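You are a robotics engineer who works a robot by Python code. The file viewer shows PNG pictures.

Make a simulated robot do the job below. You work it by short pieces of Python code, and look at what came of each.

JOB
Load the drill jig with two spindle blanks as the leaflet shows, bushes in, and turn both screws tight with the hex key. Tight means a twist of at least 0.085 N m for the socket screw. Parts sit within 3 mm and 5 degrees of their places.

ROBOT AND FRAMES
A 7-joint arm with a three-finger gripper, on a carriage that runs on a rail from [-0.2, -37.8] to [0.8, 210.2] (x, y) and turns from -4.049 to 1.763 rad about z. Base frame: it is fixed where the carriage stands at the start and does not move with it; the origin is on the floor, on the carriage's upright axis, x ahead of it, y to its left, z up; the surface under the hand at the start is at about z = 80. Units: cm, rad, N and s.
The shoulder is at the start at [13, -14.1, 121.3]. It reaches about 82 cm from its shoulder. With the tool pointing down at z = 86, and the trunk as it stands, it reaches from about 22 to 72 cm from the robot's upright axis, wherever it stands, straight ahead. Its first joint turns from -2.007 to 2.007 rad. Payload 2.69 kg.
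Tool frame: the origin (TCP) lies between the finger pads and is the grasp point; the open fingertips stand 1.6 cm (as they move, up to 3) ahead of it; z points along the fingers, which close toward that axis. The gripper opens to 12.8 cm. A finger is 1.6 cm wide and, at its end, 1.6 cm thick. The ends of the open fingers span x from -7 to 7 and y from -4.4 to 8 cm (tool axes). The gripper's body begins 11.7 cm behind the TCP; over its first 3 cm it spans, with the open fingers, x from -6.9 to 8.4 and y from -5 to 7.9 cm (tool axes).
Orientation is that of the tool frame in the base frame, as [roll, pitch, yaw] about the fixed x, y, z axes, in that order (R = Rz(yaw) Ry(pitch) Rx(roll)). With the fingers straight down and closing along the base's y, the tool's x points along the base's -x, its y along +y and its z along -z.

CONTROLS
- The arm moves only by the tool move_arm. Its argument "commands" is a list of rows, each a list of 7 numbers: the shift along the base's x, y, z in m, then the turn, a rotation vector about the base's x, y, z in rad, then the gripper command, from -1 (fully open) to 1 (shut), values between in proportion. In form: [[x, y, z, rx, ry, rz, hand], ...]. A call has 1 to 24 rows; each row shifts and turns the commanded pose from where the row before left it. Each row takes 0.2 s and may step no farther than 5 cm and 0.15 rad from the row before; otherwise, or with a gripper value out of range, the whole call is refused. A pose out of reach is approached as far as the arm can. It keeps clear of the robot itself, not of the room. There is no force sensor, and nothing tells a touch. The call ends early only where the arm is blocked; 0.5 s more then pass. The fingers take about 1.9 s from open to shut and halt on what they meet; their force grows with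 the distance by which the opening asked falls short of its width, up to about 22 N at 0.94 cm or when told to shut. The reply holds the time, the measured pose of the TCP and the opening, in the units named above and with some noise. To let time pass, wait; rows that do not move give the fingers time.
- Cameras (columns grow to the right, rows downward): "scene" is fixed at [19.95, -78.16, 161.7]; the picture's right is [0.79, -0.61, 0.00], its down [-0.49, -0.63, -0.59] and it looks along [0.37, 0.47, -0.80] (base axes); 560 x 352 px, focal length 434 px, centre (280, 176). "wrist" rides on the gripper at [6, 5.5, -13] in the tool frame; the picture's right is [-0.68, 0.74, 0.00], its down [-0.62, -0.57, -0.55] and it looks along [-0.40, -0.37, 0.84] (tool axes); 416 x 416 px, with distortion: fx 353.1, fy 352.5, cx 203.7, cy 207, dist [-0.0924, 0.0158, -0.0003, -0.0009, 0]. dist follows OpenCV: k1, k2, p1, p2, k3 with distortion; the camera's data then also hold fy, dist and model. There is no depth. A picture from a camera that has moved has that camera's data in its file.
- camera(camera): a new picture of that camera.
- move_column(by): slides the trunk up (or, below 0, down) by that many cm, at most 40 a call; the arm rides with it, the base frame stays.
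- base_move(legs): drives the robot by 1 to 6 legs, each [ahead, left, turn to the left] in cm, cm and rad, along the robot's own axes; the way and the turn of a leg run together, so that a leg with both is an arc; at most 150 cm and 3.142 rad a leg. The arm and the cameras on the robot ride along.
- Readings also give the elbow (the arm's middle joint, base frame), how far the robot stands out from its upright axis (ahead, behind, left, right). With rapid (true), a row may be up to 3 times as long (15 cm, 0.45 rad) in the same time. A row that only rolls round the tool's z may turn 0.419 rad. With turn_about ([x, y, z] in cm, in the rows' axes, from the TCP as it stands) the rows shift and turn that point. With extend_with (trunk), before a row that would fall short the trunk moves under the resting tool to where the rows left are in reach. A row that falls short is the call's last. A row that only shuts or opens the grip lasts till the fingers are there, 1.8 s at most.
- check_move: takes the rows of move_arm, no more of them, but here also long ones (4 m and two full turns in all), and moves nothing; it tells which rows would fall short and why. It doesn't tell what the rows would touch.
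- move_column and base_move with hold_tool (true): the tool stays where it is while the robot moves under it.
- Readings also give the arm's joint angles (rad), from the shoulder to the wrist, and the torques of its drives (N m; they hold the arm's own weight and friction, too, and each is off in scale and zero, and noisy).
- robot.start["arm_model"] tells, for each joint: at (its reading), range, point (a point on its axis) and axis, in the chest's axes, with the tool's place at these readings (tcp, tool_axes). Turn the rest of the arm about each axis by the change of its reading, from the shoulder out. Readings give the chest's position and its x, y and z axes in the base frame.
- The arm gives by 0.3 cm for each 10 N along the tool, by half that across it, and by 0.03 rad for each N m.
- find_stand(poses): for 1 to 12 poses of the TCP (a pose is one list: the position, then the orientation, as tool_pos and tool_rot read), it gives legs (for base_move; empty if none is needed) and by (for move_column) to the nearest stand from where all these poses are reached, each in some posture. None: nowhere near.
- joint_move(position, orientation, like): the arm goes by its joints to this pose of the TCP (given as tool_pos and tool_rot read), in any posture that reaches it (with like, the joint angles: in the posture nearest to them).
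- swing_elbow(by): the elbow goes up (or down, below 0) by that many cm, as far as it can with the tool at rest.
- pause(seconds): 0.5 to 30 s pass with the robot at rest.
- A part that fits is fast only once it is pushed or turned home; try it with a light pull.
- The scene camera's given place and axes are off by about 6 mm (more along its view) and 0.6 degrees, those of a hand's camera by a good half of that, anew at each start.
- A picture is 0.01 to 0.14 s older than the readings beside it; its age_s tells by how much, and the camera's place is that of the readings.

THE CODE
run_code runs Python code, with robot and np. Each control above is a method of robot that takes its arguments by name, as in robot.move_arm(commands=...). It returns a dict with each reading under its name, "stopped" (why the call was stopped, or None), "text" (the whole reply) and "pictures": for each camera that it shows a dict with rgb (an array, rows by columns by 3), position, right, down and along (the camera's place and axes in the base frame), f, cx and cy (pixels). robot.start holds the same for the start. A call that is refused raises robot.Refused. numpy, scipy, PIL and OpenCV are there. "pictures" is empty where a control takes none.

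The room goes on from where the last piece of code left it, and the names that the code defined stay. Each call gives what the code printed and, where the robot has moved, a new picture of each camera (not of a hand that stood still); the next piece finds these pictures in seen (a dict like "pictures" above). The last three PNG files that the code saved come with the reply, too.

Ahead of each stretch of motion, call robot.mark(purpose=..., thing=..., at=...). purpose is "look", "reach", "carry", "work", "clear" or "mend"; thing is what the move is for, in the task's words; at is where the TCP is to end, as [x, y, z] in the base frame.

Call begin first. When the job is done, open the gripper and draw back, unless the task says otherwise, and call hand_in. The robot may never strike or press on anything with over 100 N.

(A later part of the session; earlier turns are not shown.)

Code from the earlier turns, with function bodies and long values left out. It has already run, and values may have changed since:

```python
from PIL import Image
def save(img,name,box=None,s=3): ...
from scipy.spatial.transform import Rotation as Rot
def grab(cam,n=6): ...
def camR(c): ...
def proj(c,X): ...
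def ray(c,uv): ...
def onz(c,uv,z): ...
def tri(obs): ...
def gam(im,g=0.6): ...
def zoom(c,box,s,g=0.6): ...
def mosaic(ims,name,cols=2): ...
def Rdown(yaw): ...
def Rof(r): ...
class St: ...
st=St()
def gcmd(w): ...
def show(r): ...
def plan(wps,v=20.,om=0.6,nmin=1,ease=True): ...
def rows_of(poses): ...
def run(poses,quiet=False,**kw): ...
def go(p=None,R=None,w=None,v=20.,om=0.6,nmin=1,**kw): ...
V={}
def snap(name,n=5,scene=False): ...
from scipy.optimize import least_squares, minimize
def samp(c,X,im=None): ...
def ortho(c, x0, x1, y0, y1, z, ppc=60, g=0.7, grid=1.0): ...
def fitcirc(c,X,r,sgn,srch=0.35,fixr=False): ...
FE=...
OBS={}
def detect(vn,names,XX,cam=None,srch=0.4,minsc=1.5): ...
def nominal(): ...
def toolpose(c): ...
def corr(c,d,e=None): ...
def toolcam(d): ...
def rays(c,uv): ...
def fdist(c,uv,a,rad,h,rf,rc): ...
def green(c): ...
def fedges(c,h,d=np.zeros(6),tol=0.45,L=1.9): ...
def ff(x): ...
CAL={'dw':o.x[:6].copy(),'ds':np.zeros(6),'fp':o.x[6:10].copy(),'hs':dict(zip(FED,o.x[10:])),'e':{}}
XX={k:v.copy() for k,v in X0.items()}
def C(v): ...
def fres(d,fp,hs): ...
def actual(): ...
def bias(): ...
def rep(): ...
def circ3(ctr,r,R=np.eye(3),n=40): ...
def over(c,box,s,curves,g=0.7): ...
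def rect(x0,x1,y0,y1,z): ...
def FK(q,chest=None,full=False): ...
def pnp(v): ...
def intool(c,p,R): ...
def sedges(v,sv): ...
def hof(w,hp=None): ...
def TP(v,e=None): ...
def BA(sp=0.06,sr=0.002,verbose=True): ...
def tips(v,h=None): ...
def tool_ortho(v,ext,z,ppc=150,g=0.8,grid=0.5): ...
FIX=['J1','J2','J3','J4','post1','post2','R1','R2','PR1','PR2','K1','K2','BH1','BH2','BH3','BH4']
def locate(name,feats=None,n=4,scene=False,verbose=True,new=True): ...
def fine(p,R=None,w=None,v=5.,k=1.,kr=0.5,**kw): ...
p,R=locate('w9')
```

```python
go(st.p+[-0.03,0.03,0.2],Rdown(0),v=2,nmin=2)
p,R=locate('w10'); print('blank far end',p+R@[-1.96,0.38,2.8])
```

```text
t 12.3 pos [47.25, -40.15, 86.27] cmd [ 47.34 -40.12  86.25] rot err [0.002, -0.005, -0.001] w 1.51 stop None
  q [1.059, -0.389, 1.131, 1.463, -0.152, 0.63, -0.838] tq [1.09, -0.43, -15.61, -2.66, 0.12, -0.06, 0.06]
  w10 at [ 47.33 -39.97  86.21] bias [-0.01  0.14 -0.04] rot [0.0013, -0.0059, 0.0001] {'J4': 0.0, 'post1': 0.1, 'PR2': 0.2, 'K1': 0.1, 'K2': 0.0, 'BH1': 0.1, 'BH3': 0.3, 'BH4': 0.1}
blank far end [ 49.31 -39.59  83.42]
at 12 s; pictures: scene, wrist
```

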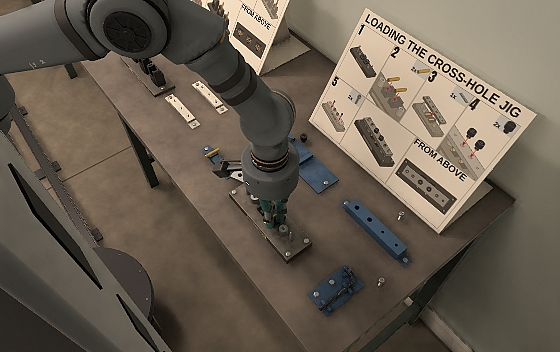

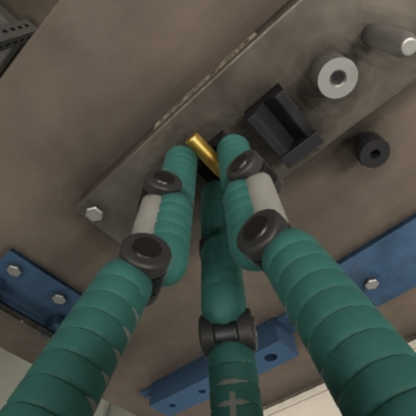

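```python
robot.mark(purpose='carry',thing='spindle blank',at=[47.39,-40.02,86.1])
q=st.p+[0.06,-0.05,-0.13]
run([(q,st.R,0.9),(q,st.R,0.9),(q,st.R,1.6),(q+[0,0,0.05],st.R,2.2)])
p,R=locate('w11')
Image.fromarray(ortho(C('w11'),45,51,-42.5,-34.5,82.87,130,g=0.6,grid=0.5)).save('a.png')
```

```text
t 13.3 pos [47.36, -40.14, 86.13] cmd [ 47.4  -40.17  86.17] rot err [0.002, -0.005, -0.001] w 2.15 stop None
  q [1.056, -0.386, 1.136, 1.454, -0.152, 0.635, -0.841] tq [0.32, 0.06, -14.8, -3.12, 0.01, 0.09, 0.03]
  w11 at [ 47.42 -40.05  86.17] bias [0.02 0.12 0.  ] rot [0.0021, -0.0061, -0.0008] {'J4': 0.1, 'post1': 0.0, 'K2': 0.0, 'BH1': 0.1, 'BH3': 0.1, 'BH4': 0.1}
at 13 s; pictures: scene, wrist, a.png
```

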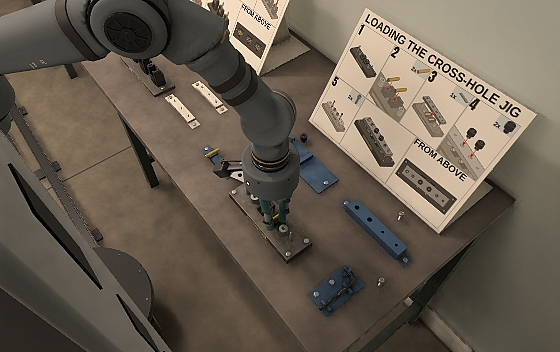

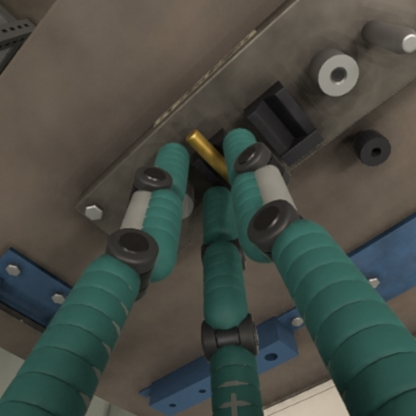

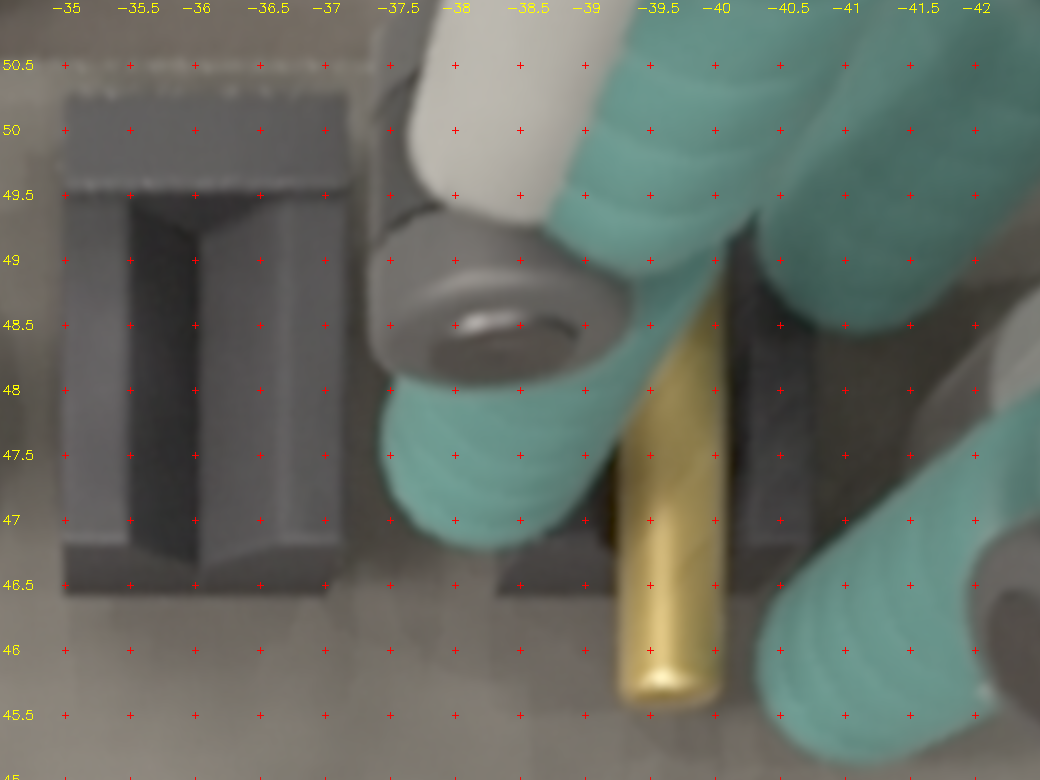

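```python
robot.mark(purpose='clear',thing='spindle blank',at=[47.4,-40.1,88.8])
run(plan([([47.4,-40.1,88.8],Rdown(0),2.3)],v=10),quiet=True)
robot.mark(purpose='reach',thing='second spindle blank',at=[47.95,-16.01,84.6])
run(plan([([47.5,-37,89.5],None,None),([47.9,-19,89.3],None,None),([47.97,-16.0,87.3],None,None),([47.98,-16.0,85.5],None,None)],v=16))
p,R=locate('w12')
Image.fromarray(ortho(C('w12'),45,51,-19.5,-12,81.7,130,g=0.8,grid=0.5)).save('a.png')
```

```text
t 16.7 pos [48.19, -16.07, 85.68] cmd [ 47.98 -16.    85.5 ] rot err [0.002, -0.003, -0.003] w 2.29 stop None
  q [0.927, -0.82, 0.986, 2.004, -0.037, 0.173, -0.155] tq [0.88, -0.74, -13.14, -0.92, 0.06, -0.07, -0.01]
  w12 at [ 48.18 -15.99  85.61] bias [0.2  0.01 0.11] rot [-0.0, -0.0011, -0.0005] {'J1': 0.0, 'post1': 0.4, 'R1': 0.1, 'PR2': 0.2}
at 17 s; pictures: scene, wrist, a.png
```

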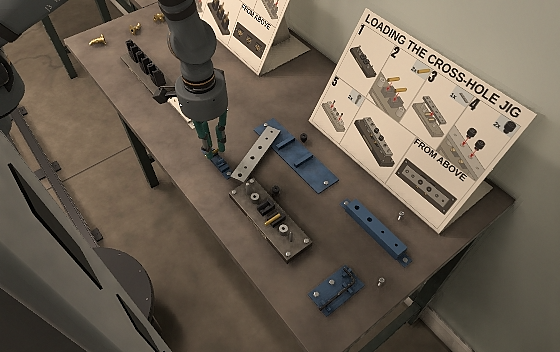

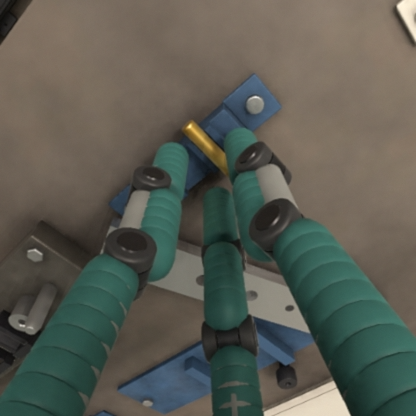

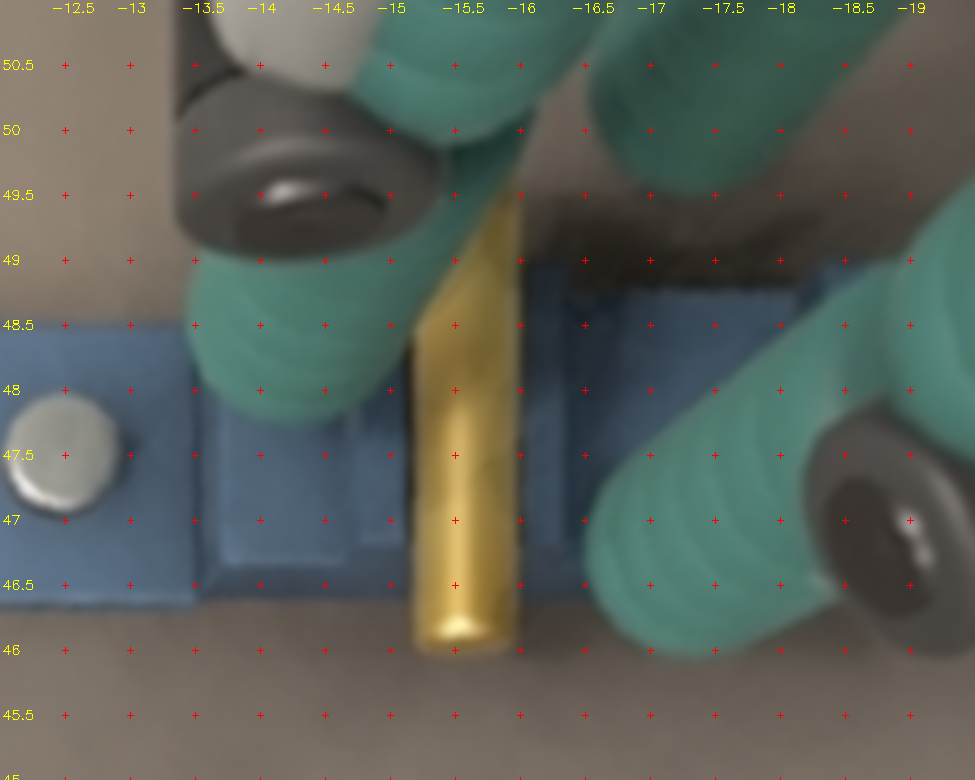

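```python
q=np.array([47.97,-15.98,84.56])-st.b*[0.8,1,0.6]
run(plan([(q,None,None)],v=3)+[(q,st.R,2.3),(q,st.R,0.9),(q,st.R,0.9)])
p,R=locate('w13')
Image.fromarray(tool_ortho('w13',2.5,2.8,150)).save('a.png')
```

```text
t 18.3 pos [47.79, -15.98, 84.65] cmd [ 47.81 -15.99  84.5 ] rot err [0.002, -0.005, -0.003] w 1.51 stop None
  q [0.932, -0.827, 1.016, 2.005, -0.023, 0.138, -0.15] tq [0.29, -0.04, -12.71, -1.09, -0.01, 0.06, 0.03]
  w13 at [ 47.82 -15.91  84.64] bias [0.01 0.07 0.14] rot [-0.0003, -0.0023, -0.0] {'J1': 0.2, 'post1': 0.2, 'R1': 0.0}
at 18 s; pictures: scene, wrist, a.png
```

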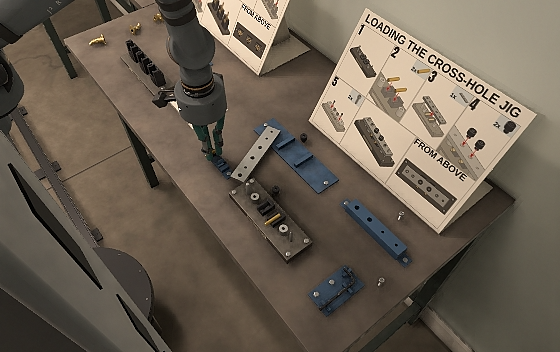

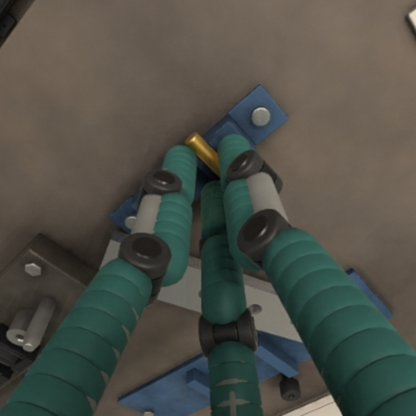

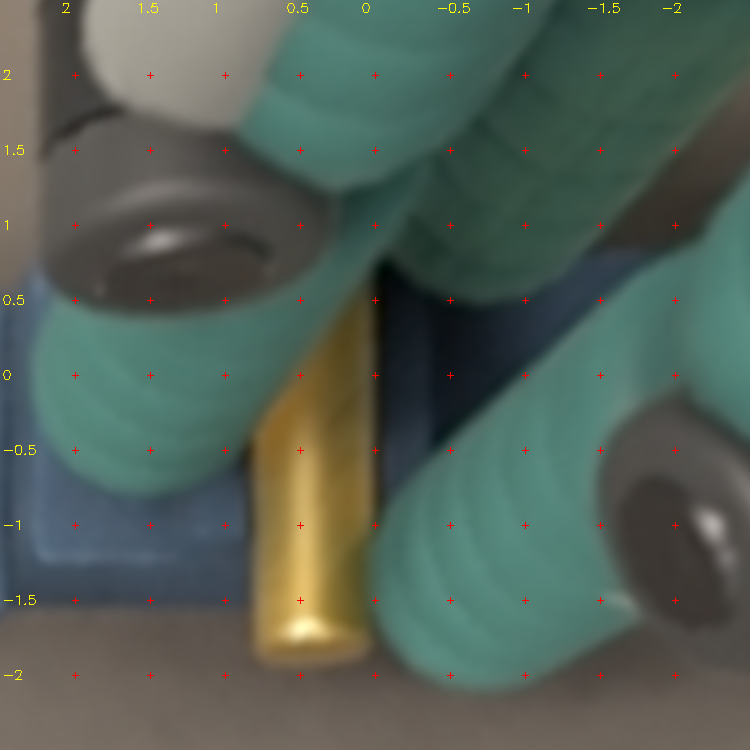

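```python
robot.mark(purpose='carry',thing='second spindle blank',at=[47.42,-36.46,86.12])
run(plan([([47.82,-15.99,86.5],None,None),([47.75,-18.5,89.3],Rdown(0),None),([47.45,-34.5,89.3],None,None),([47.38,-36.52,88.0],None,None),([47.38,-36.54,86.8],None,None)],v=13))
p,R=locate('w14'); print('blank far end',p+R@[-1.93,0.39,2.8])
mosaic([tool_ortho('w14',2.5,2.8,130),ortho(C('w14'),45,50,-42,-37,82.87,130,g=0.6,grid=0.5)],'a.png')
```

```text
t 21.0 pos [47.19, -36.73, 86.75] cmd [ 47.38 -36.54  86.8 ] rot err [-0.001, -0.003, -0.003] w 1.51 stop None
  q [1.068, -0.468, 1.07, 1.593, -0.136, 0.553, -0.744] tq [0.94, -0.37, -15.11, -2.48, 0.02, -0.07, 0.03]
  w14 at [ 47.31 -36.63  86.8 ] bias [-0.07 -0.09  0.  ] rot [-0.0009, -0.0026, -0.0] {'J2': 0.0, 'J4': 0.1, 'post1': 0.1, 'K1': 0.2, 'BH3': 0.1}
blank far end [ 49.25 -36.24  84.01]
at 21 s; pictures: scene, wrist, a.png
```

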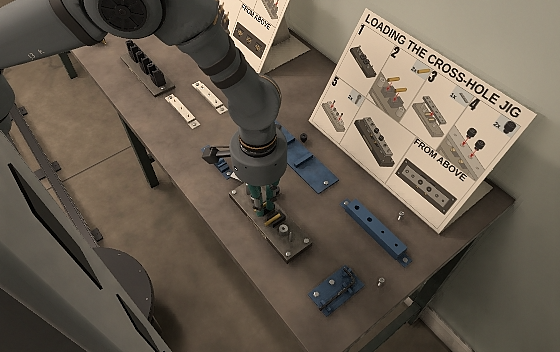

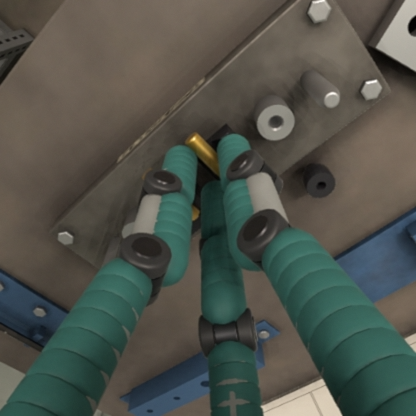

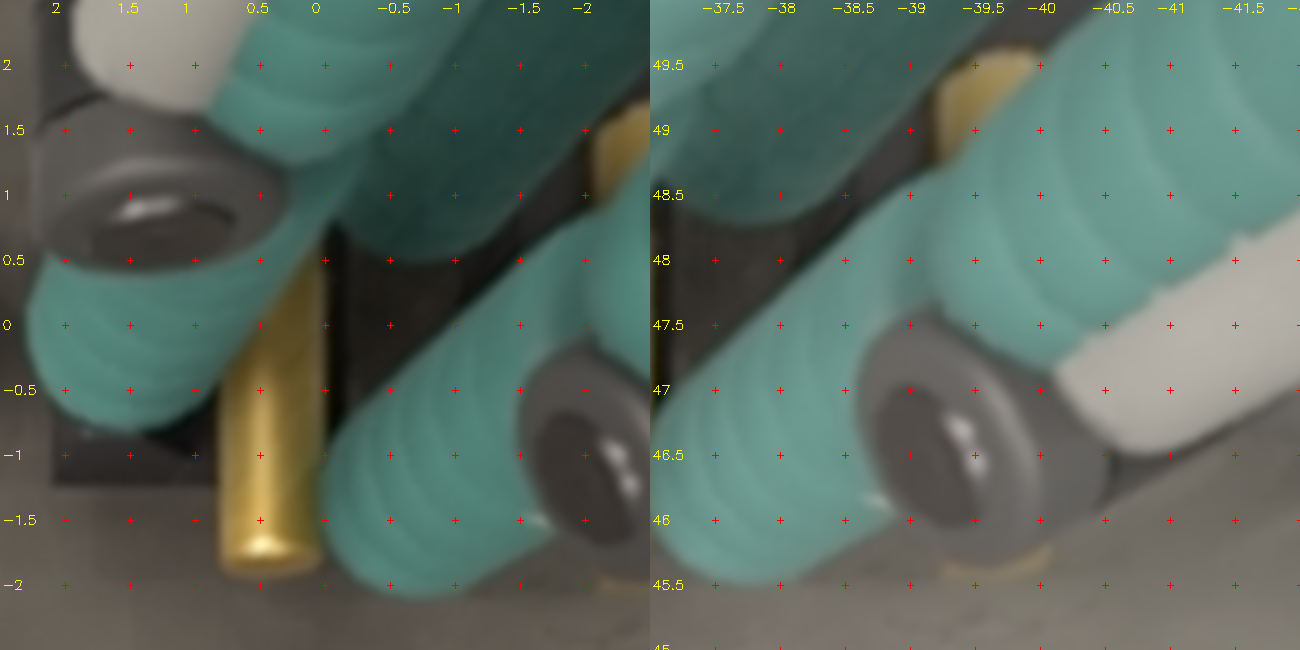

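```python
go(st.p+[0.08,0.14,-0.66],v=2,nmin=2)
p,R=locate('w15'); print('blank far end',p+R@[-1.93,0.39,2.8])
Image.fromarray(tool_ortho('w15',2.5,2.8,130)).save('a.png')
```

```text
t 21.8 pos [47.36, -36.71, 86.26] cmd [ 47.46 -36.4   86.14] rot err [0.002, -0.003, -0.003] w 1.51 stop None
  q [1.063, -0.466, 1.087, 1.581, -0.134, 0.548, -0.74] tq [-0.08, -0.17, -15.3, -2.95, 0.15, -0.25, -0.01]
  w15 at [ 47.47 -36.52  86.23] bias [ 0.01 -0.12  0.09] rot [0.001, -0.0015, -0.0005] {'J2': 0.1, 'J4': 0.1, 'post1': 0.1, 'K1': 0.1, 'BH3': 0.1}
blank far end [ 49.41 -36.13  83.43]
at 22 s; pictures: scene, wrist, a.png
```

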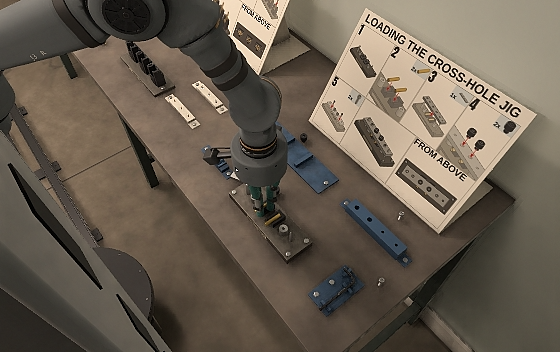

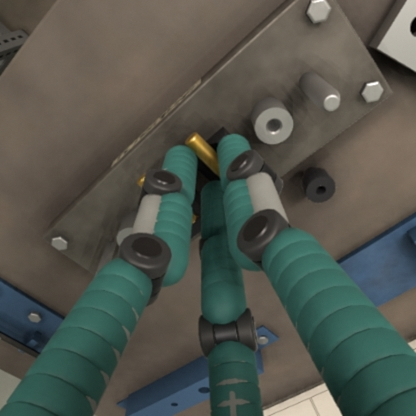

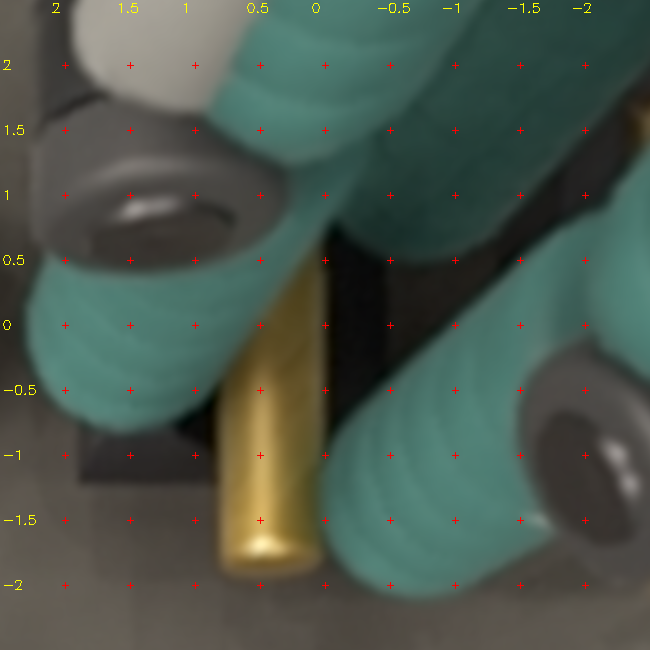

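```python
q=st.p+[-0.04,0.02,-0.04]
run([(q,st.R,0.9),(q,st.R,1.6),(q,st.R,2.1)])
p,R=locate('w16')
Image.fromarray(ortho(C('w16'),45,51,-41,-33,82.87,130,g=0.6,grid=0.5)).save('a.png')
```

```text
t 22.7 pos [47.34, -36.66, 86.26] cmd [ 47.42 -36.38  86.1 ] rot err [0.002, -0.003, -0.003] w 2.09 stop None
  q [1.063, -0.468, 1.086, 1.585, -0.134, 0.545, -0.738] tq [0.21, 0.02, -14.7, -2.85, 0.03, 0.0, 0.06]
  w16 at [ 47.45 -36.48  86.24] bias [ 0.03 -0.1   0.14] rot [0.0006, -0.0021, 0.0008] {'J2': 0.0, 'J4': 0.1, 'K1': 0.2, 'BH2': 0.2, 'BH3': 0.0}
at 23 s; pictures: scene, wrist, a.png
```

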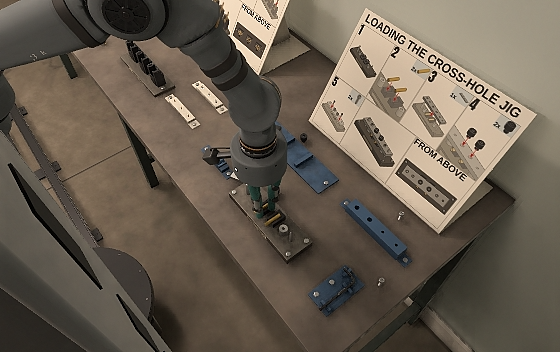

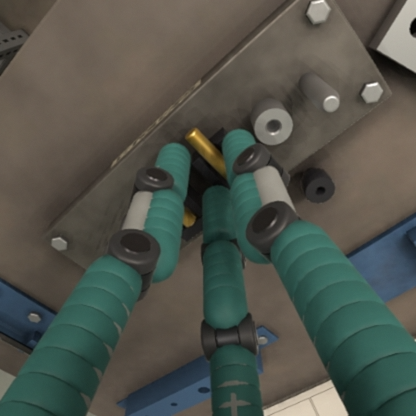

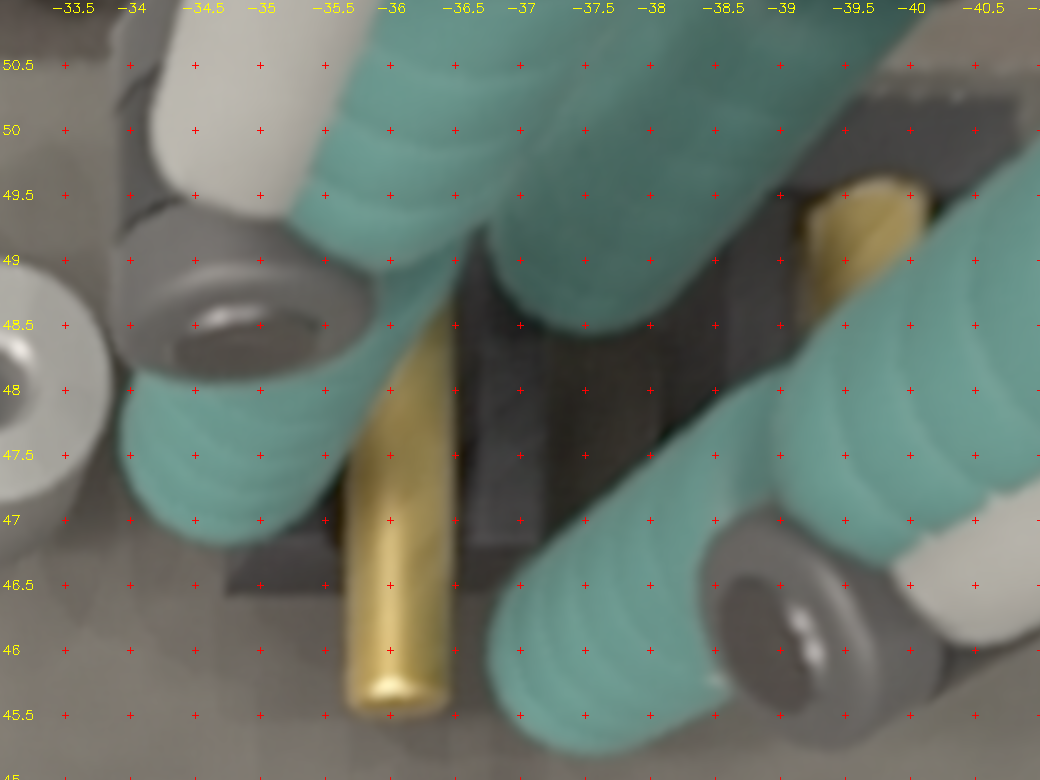

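```python
for k in ('H2','H5','H6'): FE[k]=(0.31,-1)
HS=['H1','H2','H3','H4','H5','H6']
for v in ('w2','w3','w12','w13','w5'):
    locate(v,feats=FIX+HS,new=False)
OBS.pop(('w0','H6'),None) if False else None
detect('s0',['H6'],XX,cam=C('s0'),srch=0.2)
BA(sp=0.09,sr=0.002)
mosaic([ortho(C(v),46,68,-29,-14,81.15,44,g=0.7) for v in ('w0','w1')],'a.png')
mosaic([ortho(C(v),46,68,-29,-14,81.15,44,g=0.7) for v in ('w5','s0')],'b.png')
```

```text
w2 at [ 47.93 -19.69  87.97] bias [ 0.51 16.69  1.87] rot [0.0015, 0.0034, -0.0005] {'J1': 0.0, 'R1': 0.1, 'PR1': 0.1, 'PR2': 0.1}
  w3 at [ 47.98 -19.63  84.63] bias [ 0.56 16.75 -1.47] rot [0.0066, -0.0067, -0.0002] {'J1': 0.0, 'R1': 0.0, 'PR2': 0.0}
  w12 at [ 48.18 -16.    85.6 ] bias [ 0.76 20.38 -0.5 ] rot [-0.0004, -0.0009, -0.0008] {'J1': 0.0, 'post1': 0.5, 'R1': 0.1, 'PR2': 0.2, 'H5': 0.1}
  w13 at [ 47.82 -15.91  84.64] bias [ 0.4  20.47 -1.46] rot [-0.0003, -0.0023, -0.0] {'J1': 0.2, 'post1': 0.2, 'R1': 0.0}
  w5 at [ 47.96 -20.98  89.37] bias [ 0.54 15.4   3.27] rot [0.0018, -0.0005, -0.0017] {'J1': 0.0, 'J3': 0.2, 'post1': 0.1, 'R1': 0.1, 'PR1': 0.1, 'PR2': 0.1, 'BH1': 0.2, 'H5': 0.0, 'H6': 0.1}
s0 H6 d(-0.04,0.30) r0.17 s8.9
dw [-0.2908, 0.089, 0.1767, 0.0071, 0.0022, 0.0006] ds [-0.1553, -0.3367, 0.7486, -0.0001, -0.0013, 0.006] fp [0.766, 0.02, 0.804, -0.001] hp [3.03 2.26 6.9 ] dwid [ 0.01 -0.   -0.02  0.  ]
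w0 22 rms 0.08 ([-0.029, 0.0261, 0.0152, -0.001, -0.0003, 0.0004], array([ 37.57, -20.45, 110.01]))
w1 12 rms 0.06 ([-0.0164, -0.1104, -0.0438, 0.0001, -0.0007, -0.0], array([ 45.09, -19.65,  96.95]))
s0 21 rms 0.13 
w2 4 rms 0.05 ([0.0303, -0.0302, 0.0038, -0.0015, -0.001, -0.0021], array([ 47.93, -19.72,  87.98]))
w3 4 rms 0.05 ([-0.0267, -0.0204, -0.1186, -0.0003, 0.0007, -0.0009], array([ 47.98, -19.66,  84.64]))
w5 10 rms 0.08 ([-0.0288, 0.1081, -0.0704, 0.0015, 0.0006, -0.0004], array([ 47.95, -21.01,  89.39]))
w6 9 rms 0.05 ([0.0174, -0.0213, -0.1393, 0.0017, 0.0007, -0.0025], array([ 47.66, -40.02,  89.04]))
w7 8 rms 0.02 ([0.0316, 0.0888, -0.1835, 0.0019, -0.0013, -0.0], array([ 47.53, -40.01,  86.98]))
w8 7 rms 0.07 ([-0.0678, -0.0103, -0.1479, 0.0016, 0.0005, -0.0001], array([ 47.62, -39.99,  86.12]))
w9 7 rms 0.06 ([0.014, 0.0264, -0.0144, 0.0006, -0.0012, 0.0001], array([ 47.6 , -40.07,  86.12]))
w10 8 rms 0.06 ([0.133, 0.0494, -0.0693, 0.0004, 0.0005, 0.0006], array([ 47.31, -40.01,  86.24]))
w11 6 rms 0.04 ([0.1073, 0.0596, -0.049, 0.0009, 0.0004, -0.0005], array([ 47.4 , -40.08,  86.2 ]))
w12 5 rms 0.14 ([0.0002, 0.0463, -0.0648, 0.0004, -0.0005, 0.0001], array([ 48.18, -16.03,  85.62]))
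w13 3 rms 0.08 ([-0.0332, 0.0483, 0.0156, 0.0006, -0.0016, -0.0024], array([ 47.82, -15.95,  84.64]))
w14 5 rms 0.04 ([-0.0314, 0.0136, 0.0065, 0.001, -0.0001, -0.0021], array([ 47.29, -36.66,  86.83]))
w15 5 rms 0.03 ([-0.0587, -0.0397, -0.0485, 0.0003, -0.0008, -0.0015], array([ 47.46, -36.55,  86.26]))
w16 5 rms 0.05 ([-0.0618, -0.0442, -0.0345, 0.0005, -0.0004, -0.0013], array([ 47.43, -36.5 ,  86.27]))
BH1 [ 63.86 -48.22  82.16]; BH2 [ 63.85 -52.01  82.16]; BH3 [ 63.84 -55.8   82.16]; BH4 [ 63.81 -59.58  82.16]; H1 [ 49.49 -24.77  81.09]; H2 [ 51.76 -23.76  81.17]; H3 [ 54.68 -22.49  81.26]; H4 [ 58.   -21.07  81.26]; H5 [ 60.97 -19.81  81.27]; H6 [ 63.1 -18.8  81.5]; J1 [ 45.51 -28.3   81.94]; J2 [ 50.3  -28.31  81.94]; J3 [ 50.24 -47.43  81.94]; J4 [ 45.46 -47.45  81.94]; K1 [ 48.84 -56.93  80.5 ]; K2 [ 44.84 -56.92  80.5 ]; PR1 [ 63.94 -15.45  80.62]; PR2 [ 63.86 -38.41  80.62]; R1 [ 47.96 -12.63  80.34]; R2 [ 47.92 -22.2   80.34]; post1 [ 47.89 -32.91  83.28]; post2 [ 47.88 -42.87  83.28]
at 23 s; pictures: a.png, b.png
```

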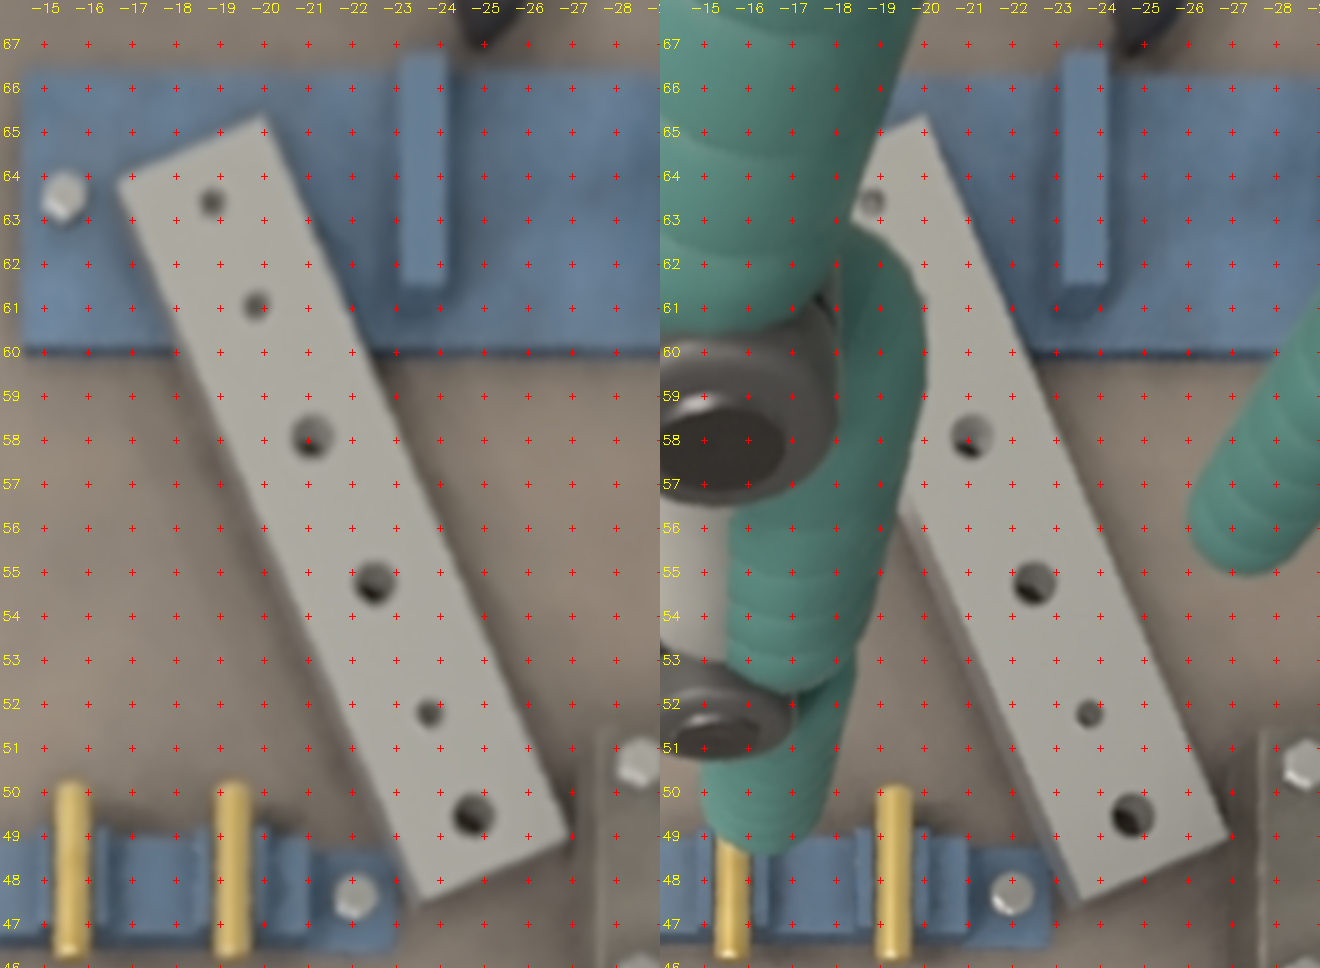

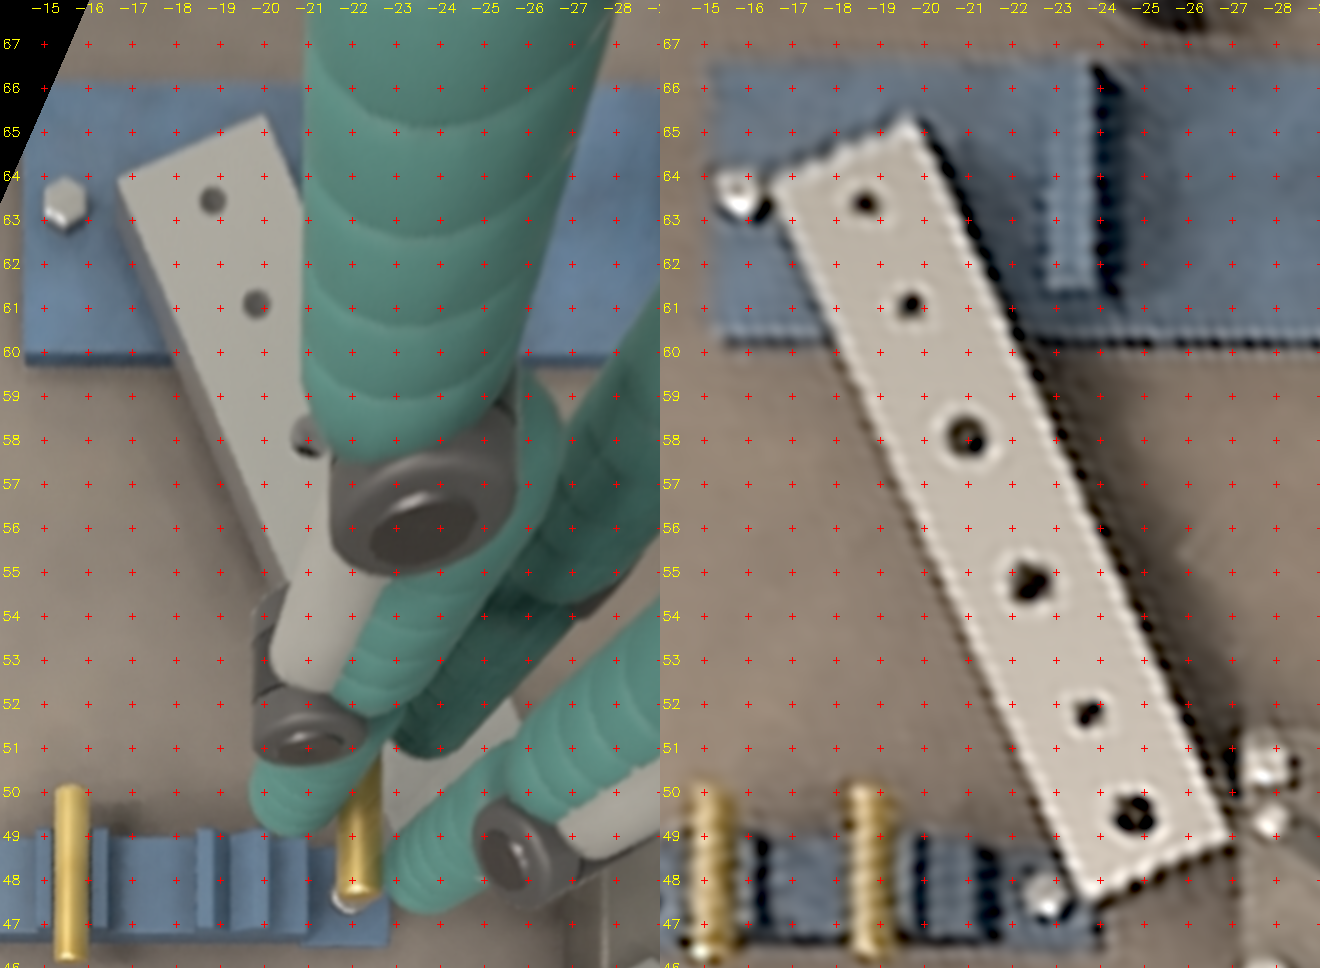

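```python
OBS.pop(('s0','H6'),None)
SH=dict(zip(HS,[-7.5,-5,-1.8,1.8,5,7.5]))
def platefit(views,x0):
    ob=[(C(v),SH[k],u) for (v,k),u in OBS.items() if k in SH and v in views]
    def ax(x): return np.array([np.cos(x[3])*np.cos(x[4]),np.sin(x[3])*np.cos(x[4]),np.sin(x[4])])
    f=lambda x:np.ravel([proj(c,x[:3]+s*ax(x))[0]-u for c,s,u in ob])/0.15
    o=least_squares(f,x0,loss='soft_l1'); print('plate',o.x.round(4).tolist(),'rms',np.sqrt(np.mean(o.fun**2))*0.15,len(ob))
    for k in SH: XX[k]=o.x[:3]+SH[k]*ax(o.x)
    return o.x
PL=platefit(list(V),np.array([56.35,-21.78,81.2,0.4,0.015]))
def Rplate(x): return Rot.from_euler('yz',[-x[4],x[3]]).as_matrix()@np.diag([-1.,1,-1])
Rg=Rplate(PL); pg=PL[:3]-Rg@np.array([-0.5,0.87,2.5]); print(pg)
robot.mark(purpose='clear',thing='second spindle blank',at=[47.4,-36.4,88.8])
run(plan([([47.42,-36.38,88.8],None,None)],v=10),quiet=True)
robot.mark(purpose='reach',thing='bush plate',at=pg.round(2).tolist())
run(plan([([49,-34,89.6],Rdown(0.07),3.0),(pg+[-0.8,-1.2,5.5],Rg,6.2),(pg+[0,0,2.2],Rg,6.2)],v=15))
p,R=locate('w17',feats=FIX+HS)
save(gam(V['w17']['rgb'],0.8),'a.png',None,3)
```

```text
plate [56.357, -21.787, 81.2291, 0.4076, 0.0146] rms 0.06933557125356384 18
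[ 56.21 -22.8   83.72]
t 25.6 pos [56.22, -22.71, 86.13] cmd [ 56.21 -22.8   85.92] rot err [-0.0, -0.001, -0.0] w 6.16 stop None
  q [0.878, -0.614, 1.094, 1.553, -0.126, 0.559, -0.829] tq [0.96, -0.56, -15.18, -2.67, 0.08, -0.09, 0.05]
  w17 at [ 56.23 -22.64  86.09] bias [0.03 0.16 0.16] rot [-0.0019, -0.0006, 0.0001] {'J2': 0.1, 'H1': 0.1, 'H2': 0.1, 'H3': 0.1, 'H4': 0.1, 'H5': 0.1, 'H6': 0.0}
at 26 s; pictures: scene, wrist, a.png
```

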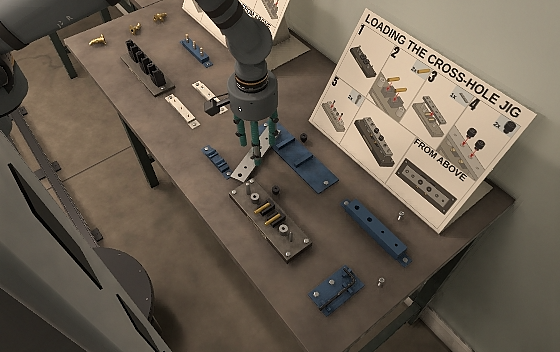

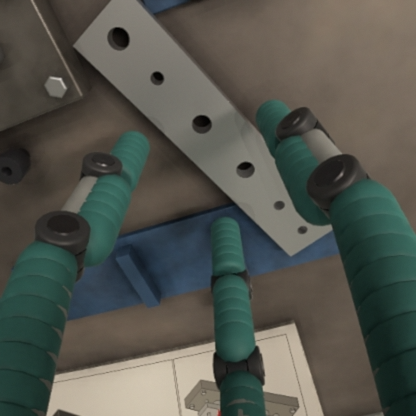

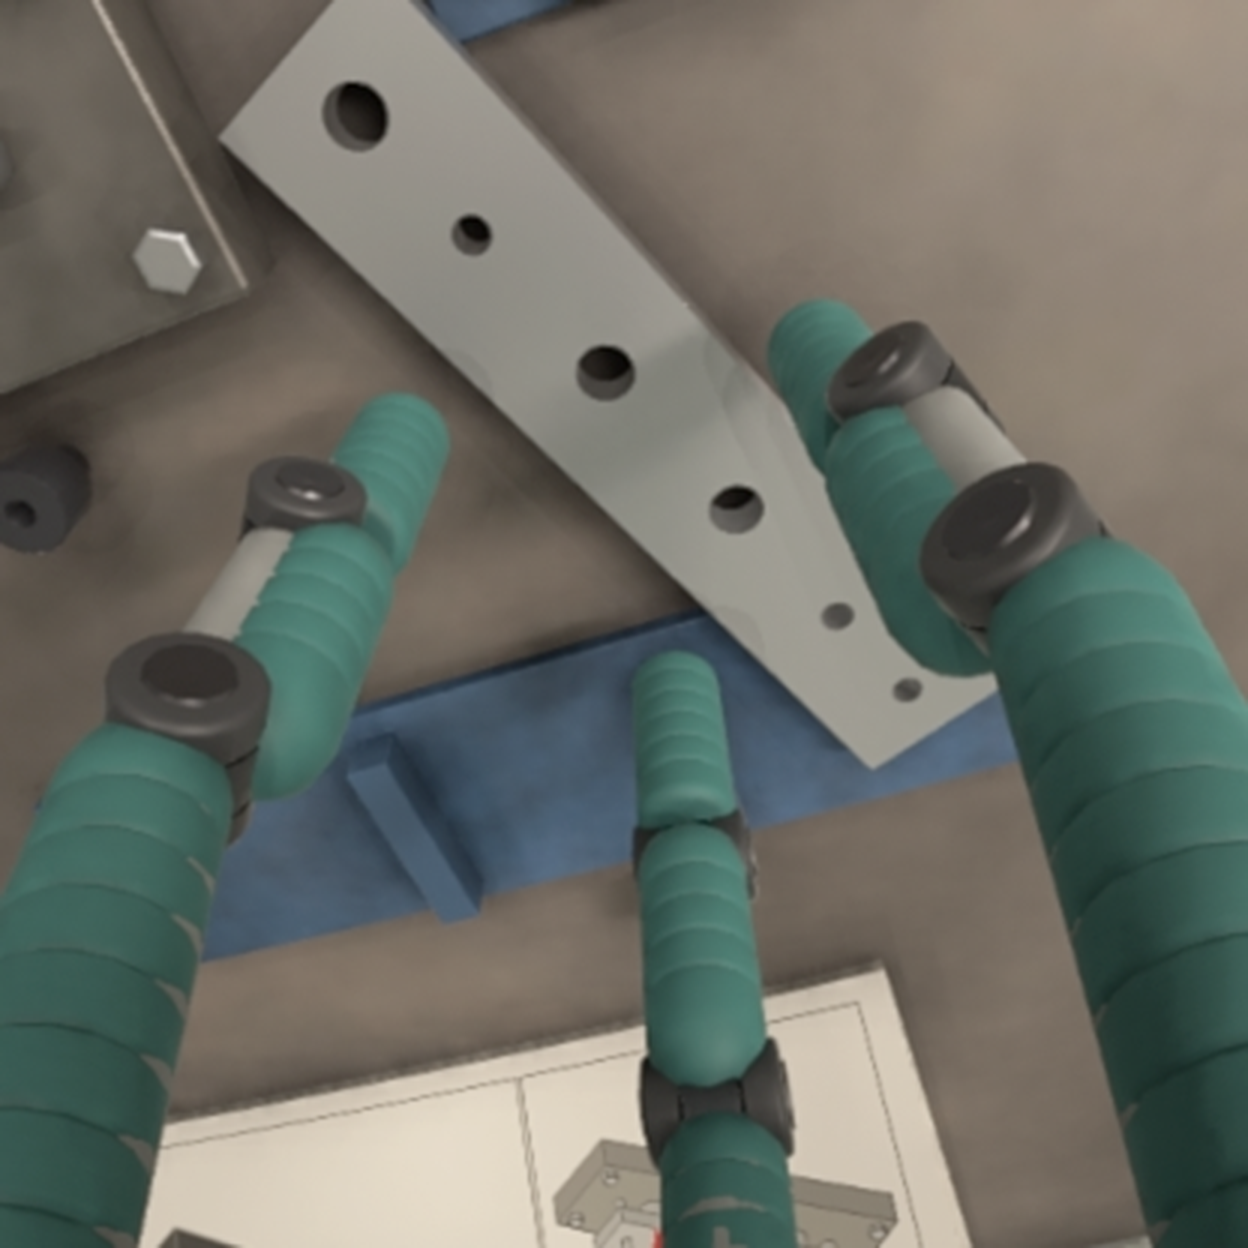

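```python
c=C('w17')
cur=[]
for k in ('H1','H3','H4'):
    cur+=[circ3(XX[k],0.5),(circ3(XX[k]-[0,0,0.8],0.5),(0,255,0)),(circ3(XX[k]-[0,0,1.0],0.5),(255,255,0)),(circ3(XX[k]-[0,0,1.2],0.5),(0,255,255))]
mosaic([over(c,(u-22,v-22,u+22,v+22),10,cur,0.6) for u,v in [proj(c,XX[k])[0].astype(int) for k in ('H1','H3','H4')]],'a.png',3)
p,R=TP('w17'); Rg2=Rg
Image.fromarray(ortho(c,52,64,-27,-17,81.2,80,g=0.7)).save('b.png')
print('J1',XX['J1'])
```

```text
J1 [ 45.51 -28.3   81.94]
at 26 s; pictures: a.png, b.png
```

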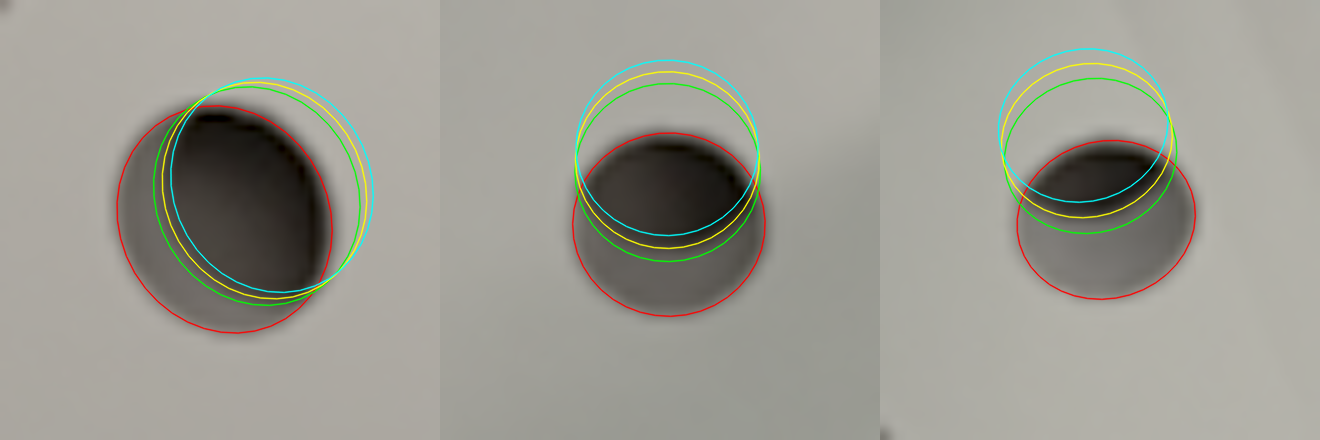

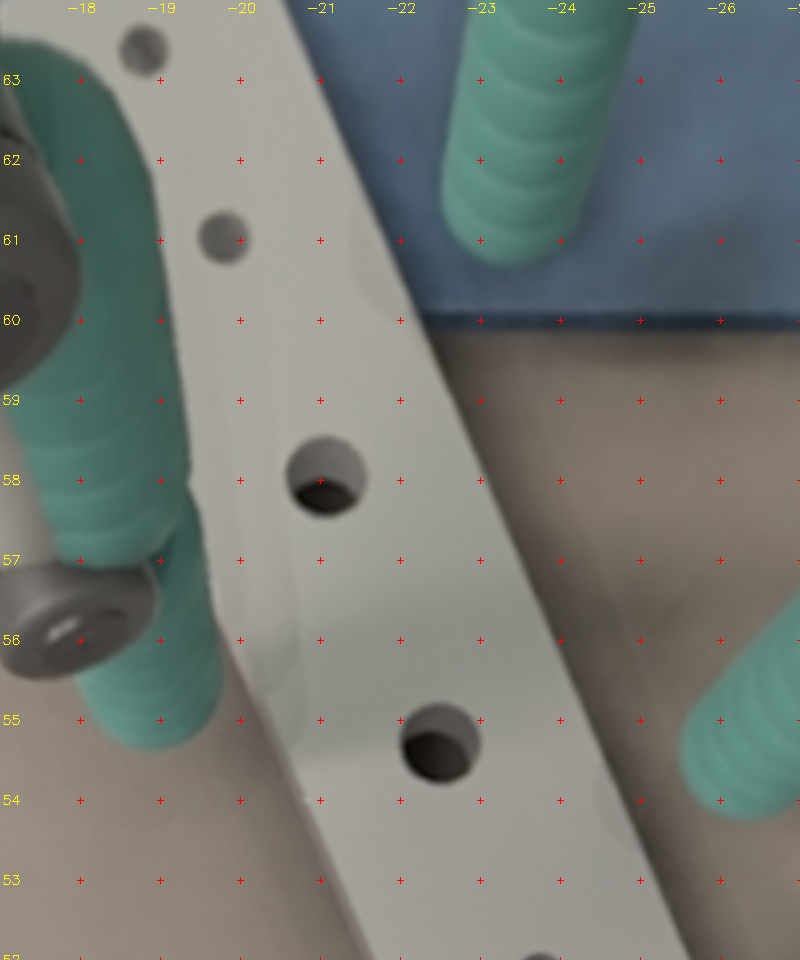

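```python
q=pg-st.b*0.8
run(plan([(q,Rg,None)],v=5)+[(q,Rg,6.2),(q,Rg,5.2),(q,Rg,4.2),(q,Rg,4.2)])
p,R=locate('w18',feats=FIX)
save(gam(V['w18']['rgb'],0.8),'a.png',None,2)
```

```text
t 27.9 pos [56.28, -23.0, 83.89] cmd [ 56.19 -22.92  83.59] rot err [0.001, -0.002, -0.002] w 5.34 stop None
  q [0.874, -0.6, 1.162, 1.518, -0.11, 0.52, -0.833] tq [0.64, -0.04, -15.21, -2.31, 0.06, -0.12, 0.04]
  w18 at [ 56.17 -22.9   83.88] bias [-0.01  0.02  0.29] rot [-0.0003, -0.0004, 0.0002] {'J2': 0.0}
at 28 s; pictures: scene, wrist, a.png
```

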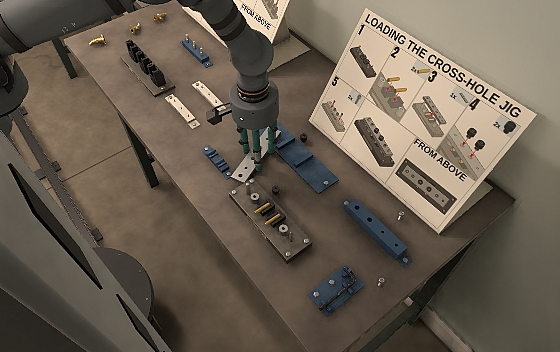

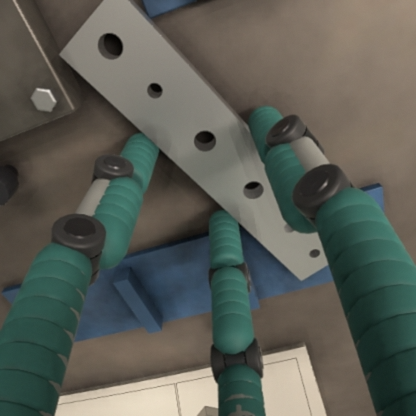

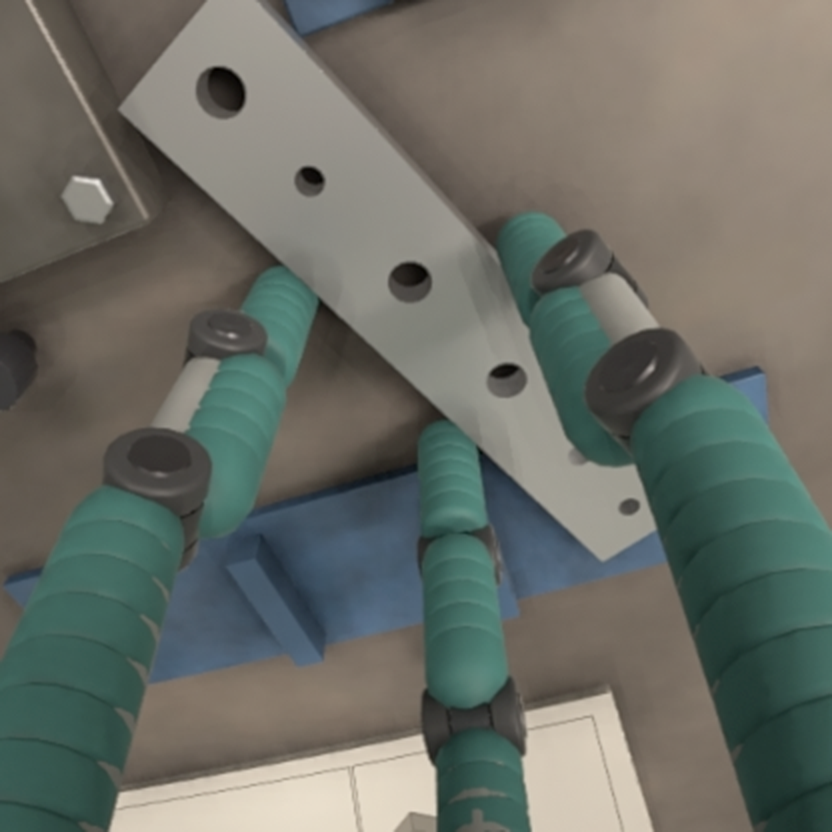

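```python
robot.mark(purpose='carry',thing='bush plate',at=[47.0,-37.4,86.9])
run(plan([(st.p+[0,0,1.2],None,None)],v=3,ease=False)+[(st.p+[0,0,z],st.R,4.2) for z in (2.4,4.0,5.6,6.6)])
p,R=locate('w19',feats=FIX)
def inhand(v):
    tc=toolcam(CAL['dw']); tc=intool(tc,np.zeros(3),np.diag([-1.,1,-1])); tc['f32']=V[v]['f32']; return tc   # frame: X=-x_tool, Y=y_tool, Z=-z_tool
def plate_in_hand(v,x0,ks=('H1','H2','H3','H4','H6')):
    tc=inhand(v); x=np.array(x0,float)
    def ax(x): return np.array([np.cos(x[3])*np.cos(x[4]),np.sin(x[3])*np.cos(x[4]),np.sin(x[4])])
    for sr in (0.3,0.1):
        ob={}
        for k in ks:
            Cc,r,s=fitcirc(tc,x[:3]+SH[k]*ax(x),*FE[k],srch=sr)
            if s>2.5: ob[k]=proj(tc,Cc)[0]
        o=least_squares(lambda x:np.ravel([proj(tc,x[:3]+SH[k]*ax(x))[0]-u for k,u in ob.items()])/0.15,x,loss='soft_l1'); x=o.x
    print(v,'plate in hand',x.round(4).tolist(),'res',(o.fun*0.15).round(2)); return x
PH=plate_in_hand('w18',[0.5,0.87,-2.65,0,0]); PH=plate_in_hand('w19',PH)
save(gam(V['w19']['rgb'],0.8),'a.png',None,2)
```

```text
t 29.7 pos [56.14, -23.1, 90.28] cmd [ 56.19 -22.92  90.19] rot err [-0.0, -0.001, -0.002] w 5.34 stop None
  q [0.874, -0.6, 0.976, 1.595, -0.154, 0.649, -0.859] tq [0.05, 0.24, -16.25, -4.16, -0.02, 0.1, 0.05]
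  w19 at [ 56.17 -23.04  90.32] bias [-0.02 -0.12  0.13] rot [-0.0021, 0.0003, -0.0006] {}
w18 plate in hand [0.4834, 0.8564, -2.5837, 0.0028, 0.0015] res [-0.01  0.04 -0.04 -0.04  0.08  0.   -0.01 -0.01 -0.02  0.02]
w19 plate in hand [0.4816, 0.8526, -2.5937, 0.0023, 0.0014] res [ 0.02  0.   -0.05 -0.01  0.02  0.02  0.02 -0.01 -0.01  0.  ]
at 30 s; pictures: scene, wrist, a.png
```

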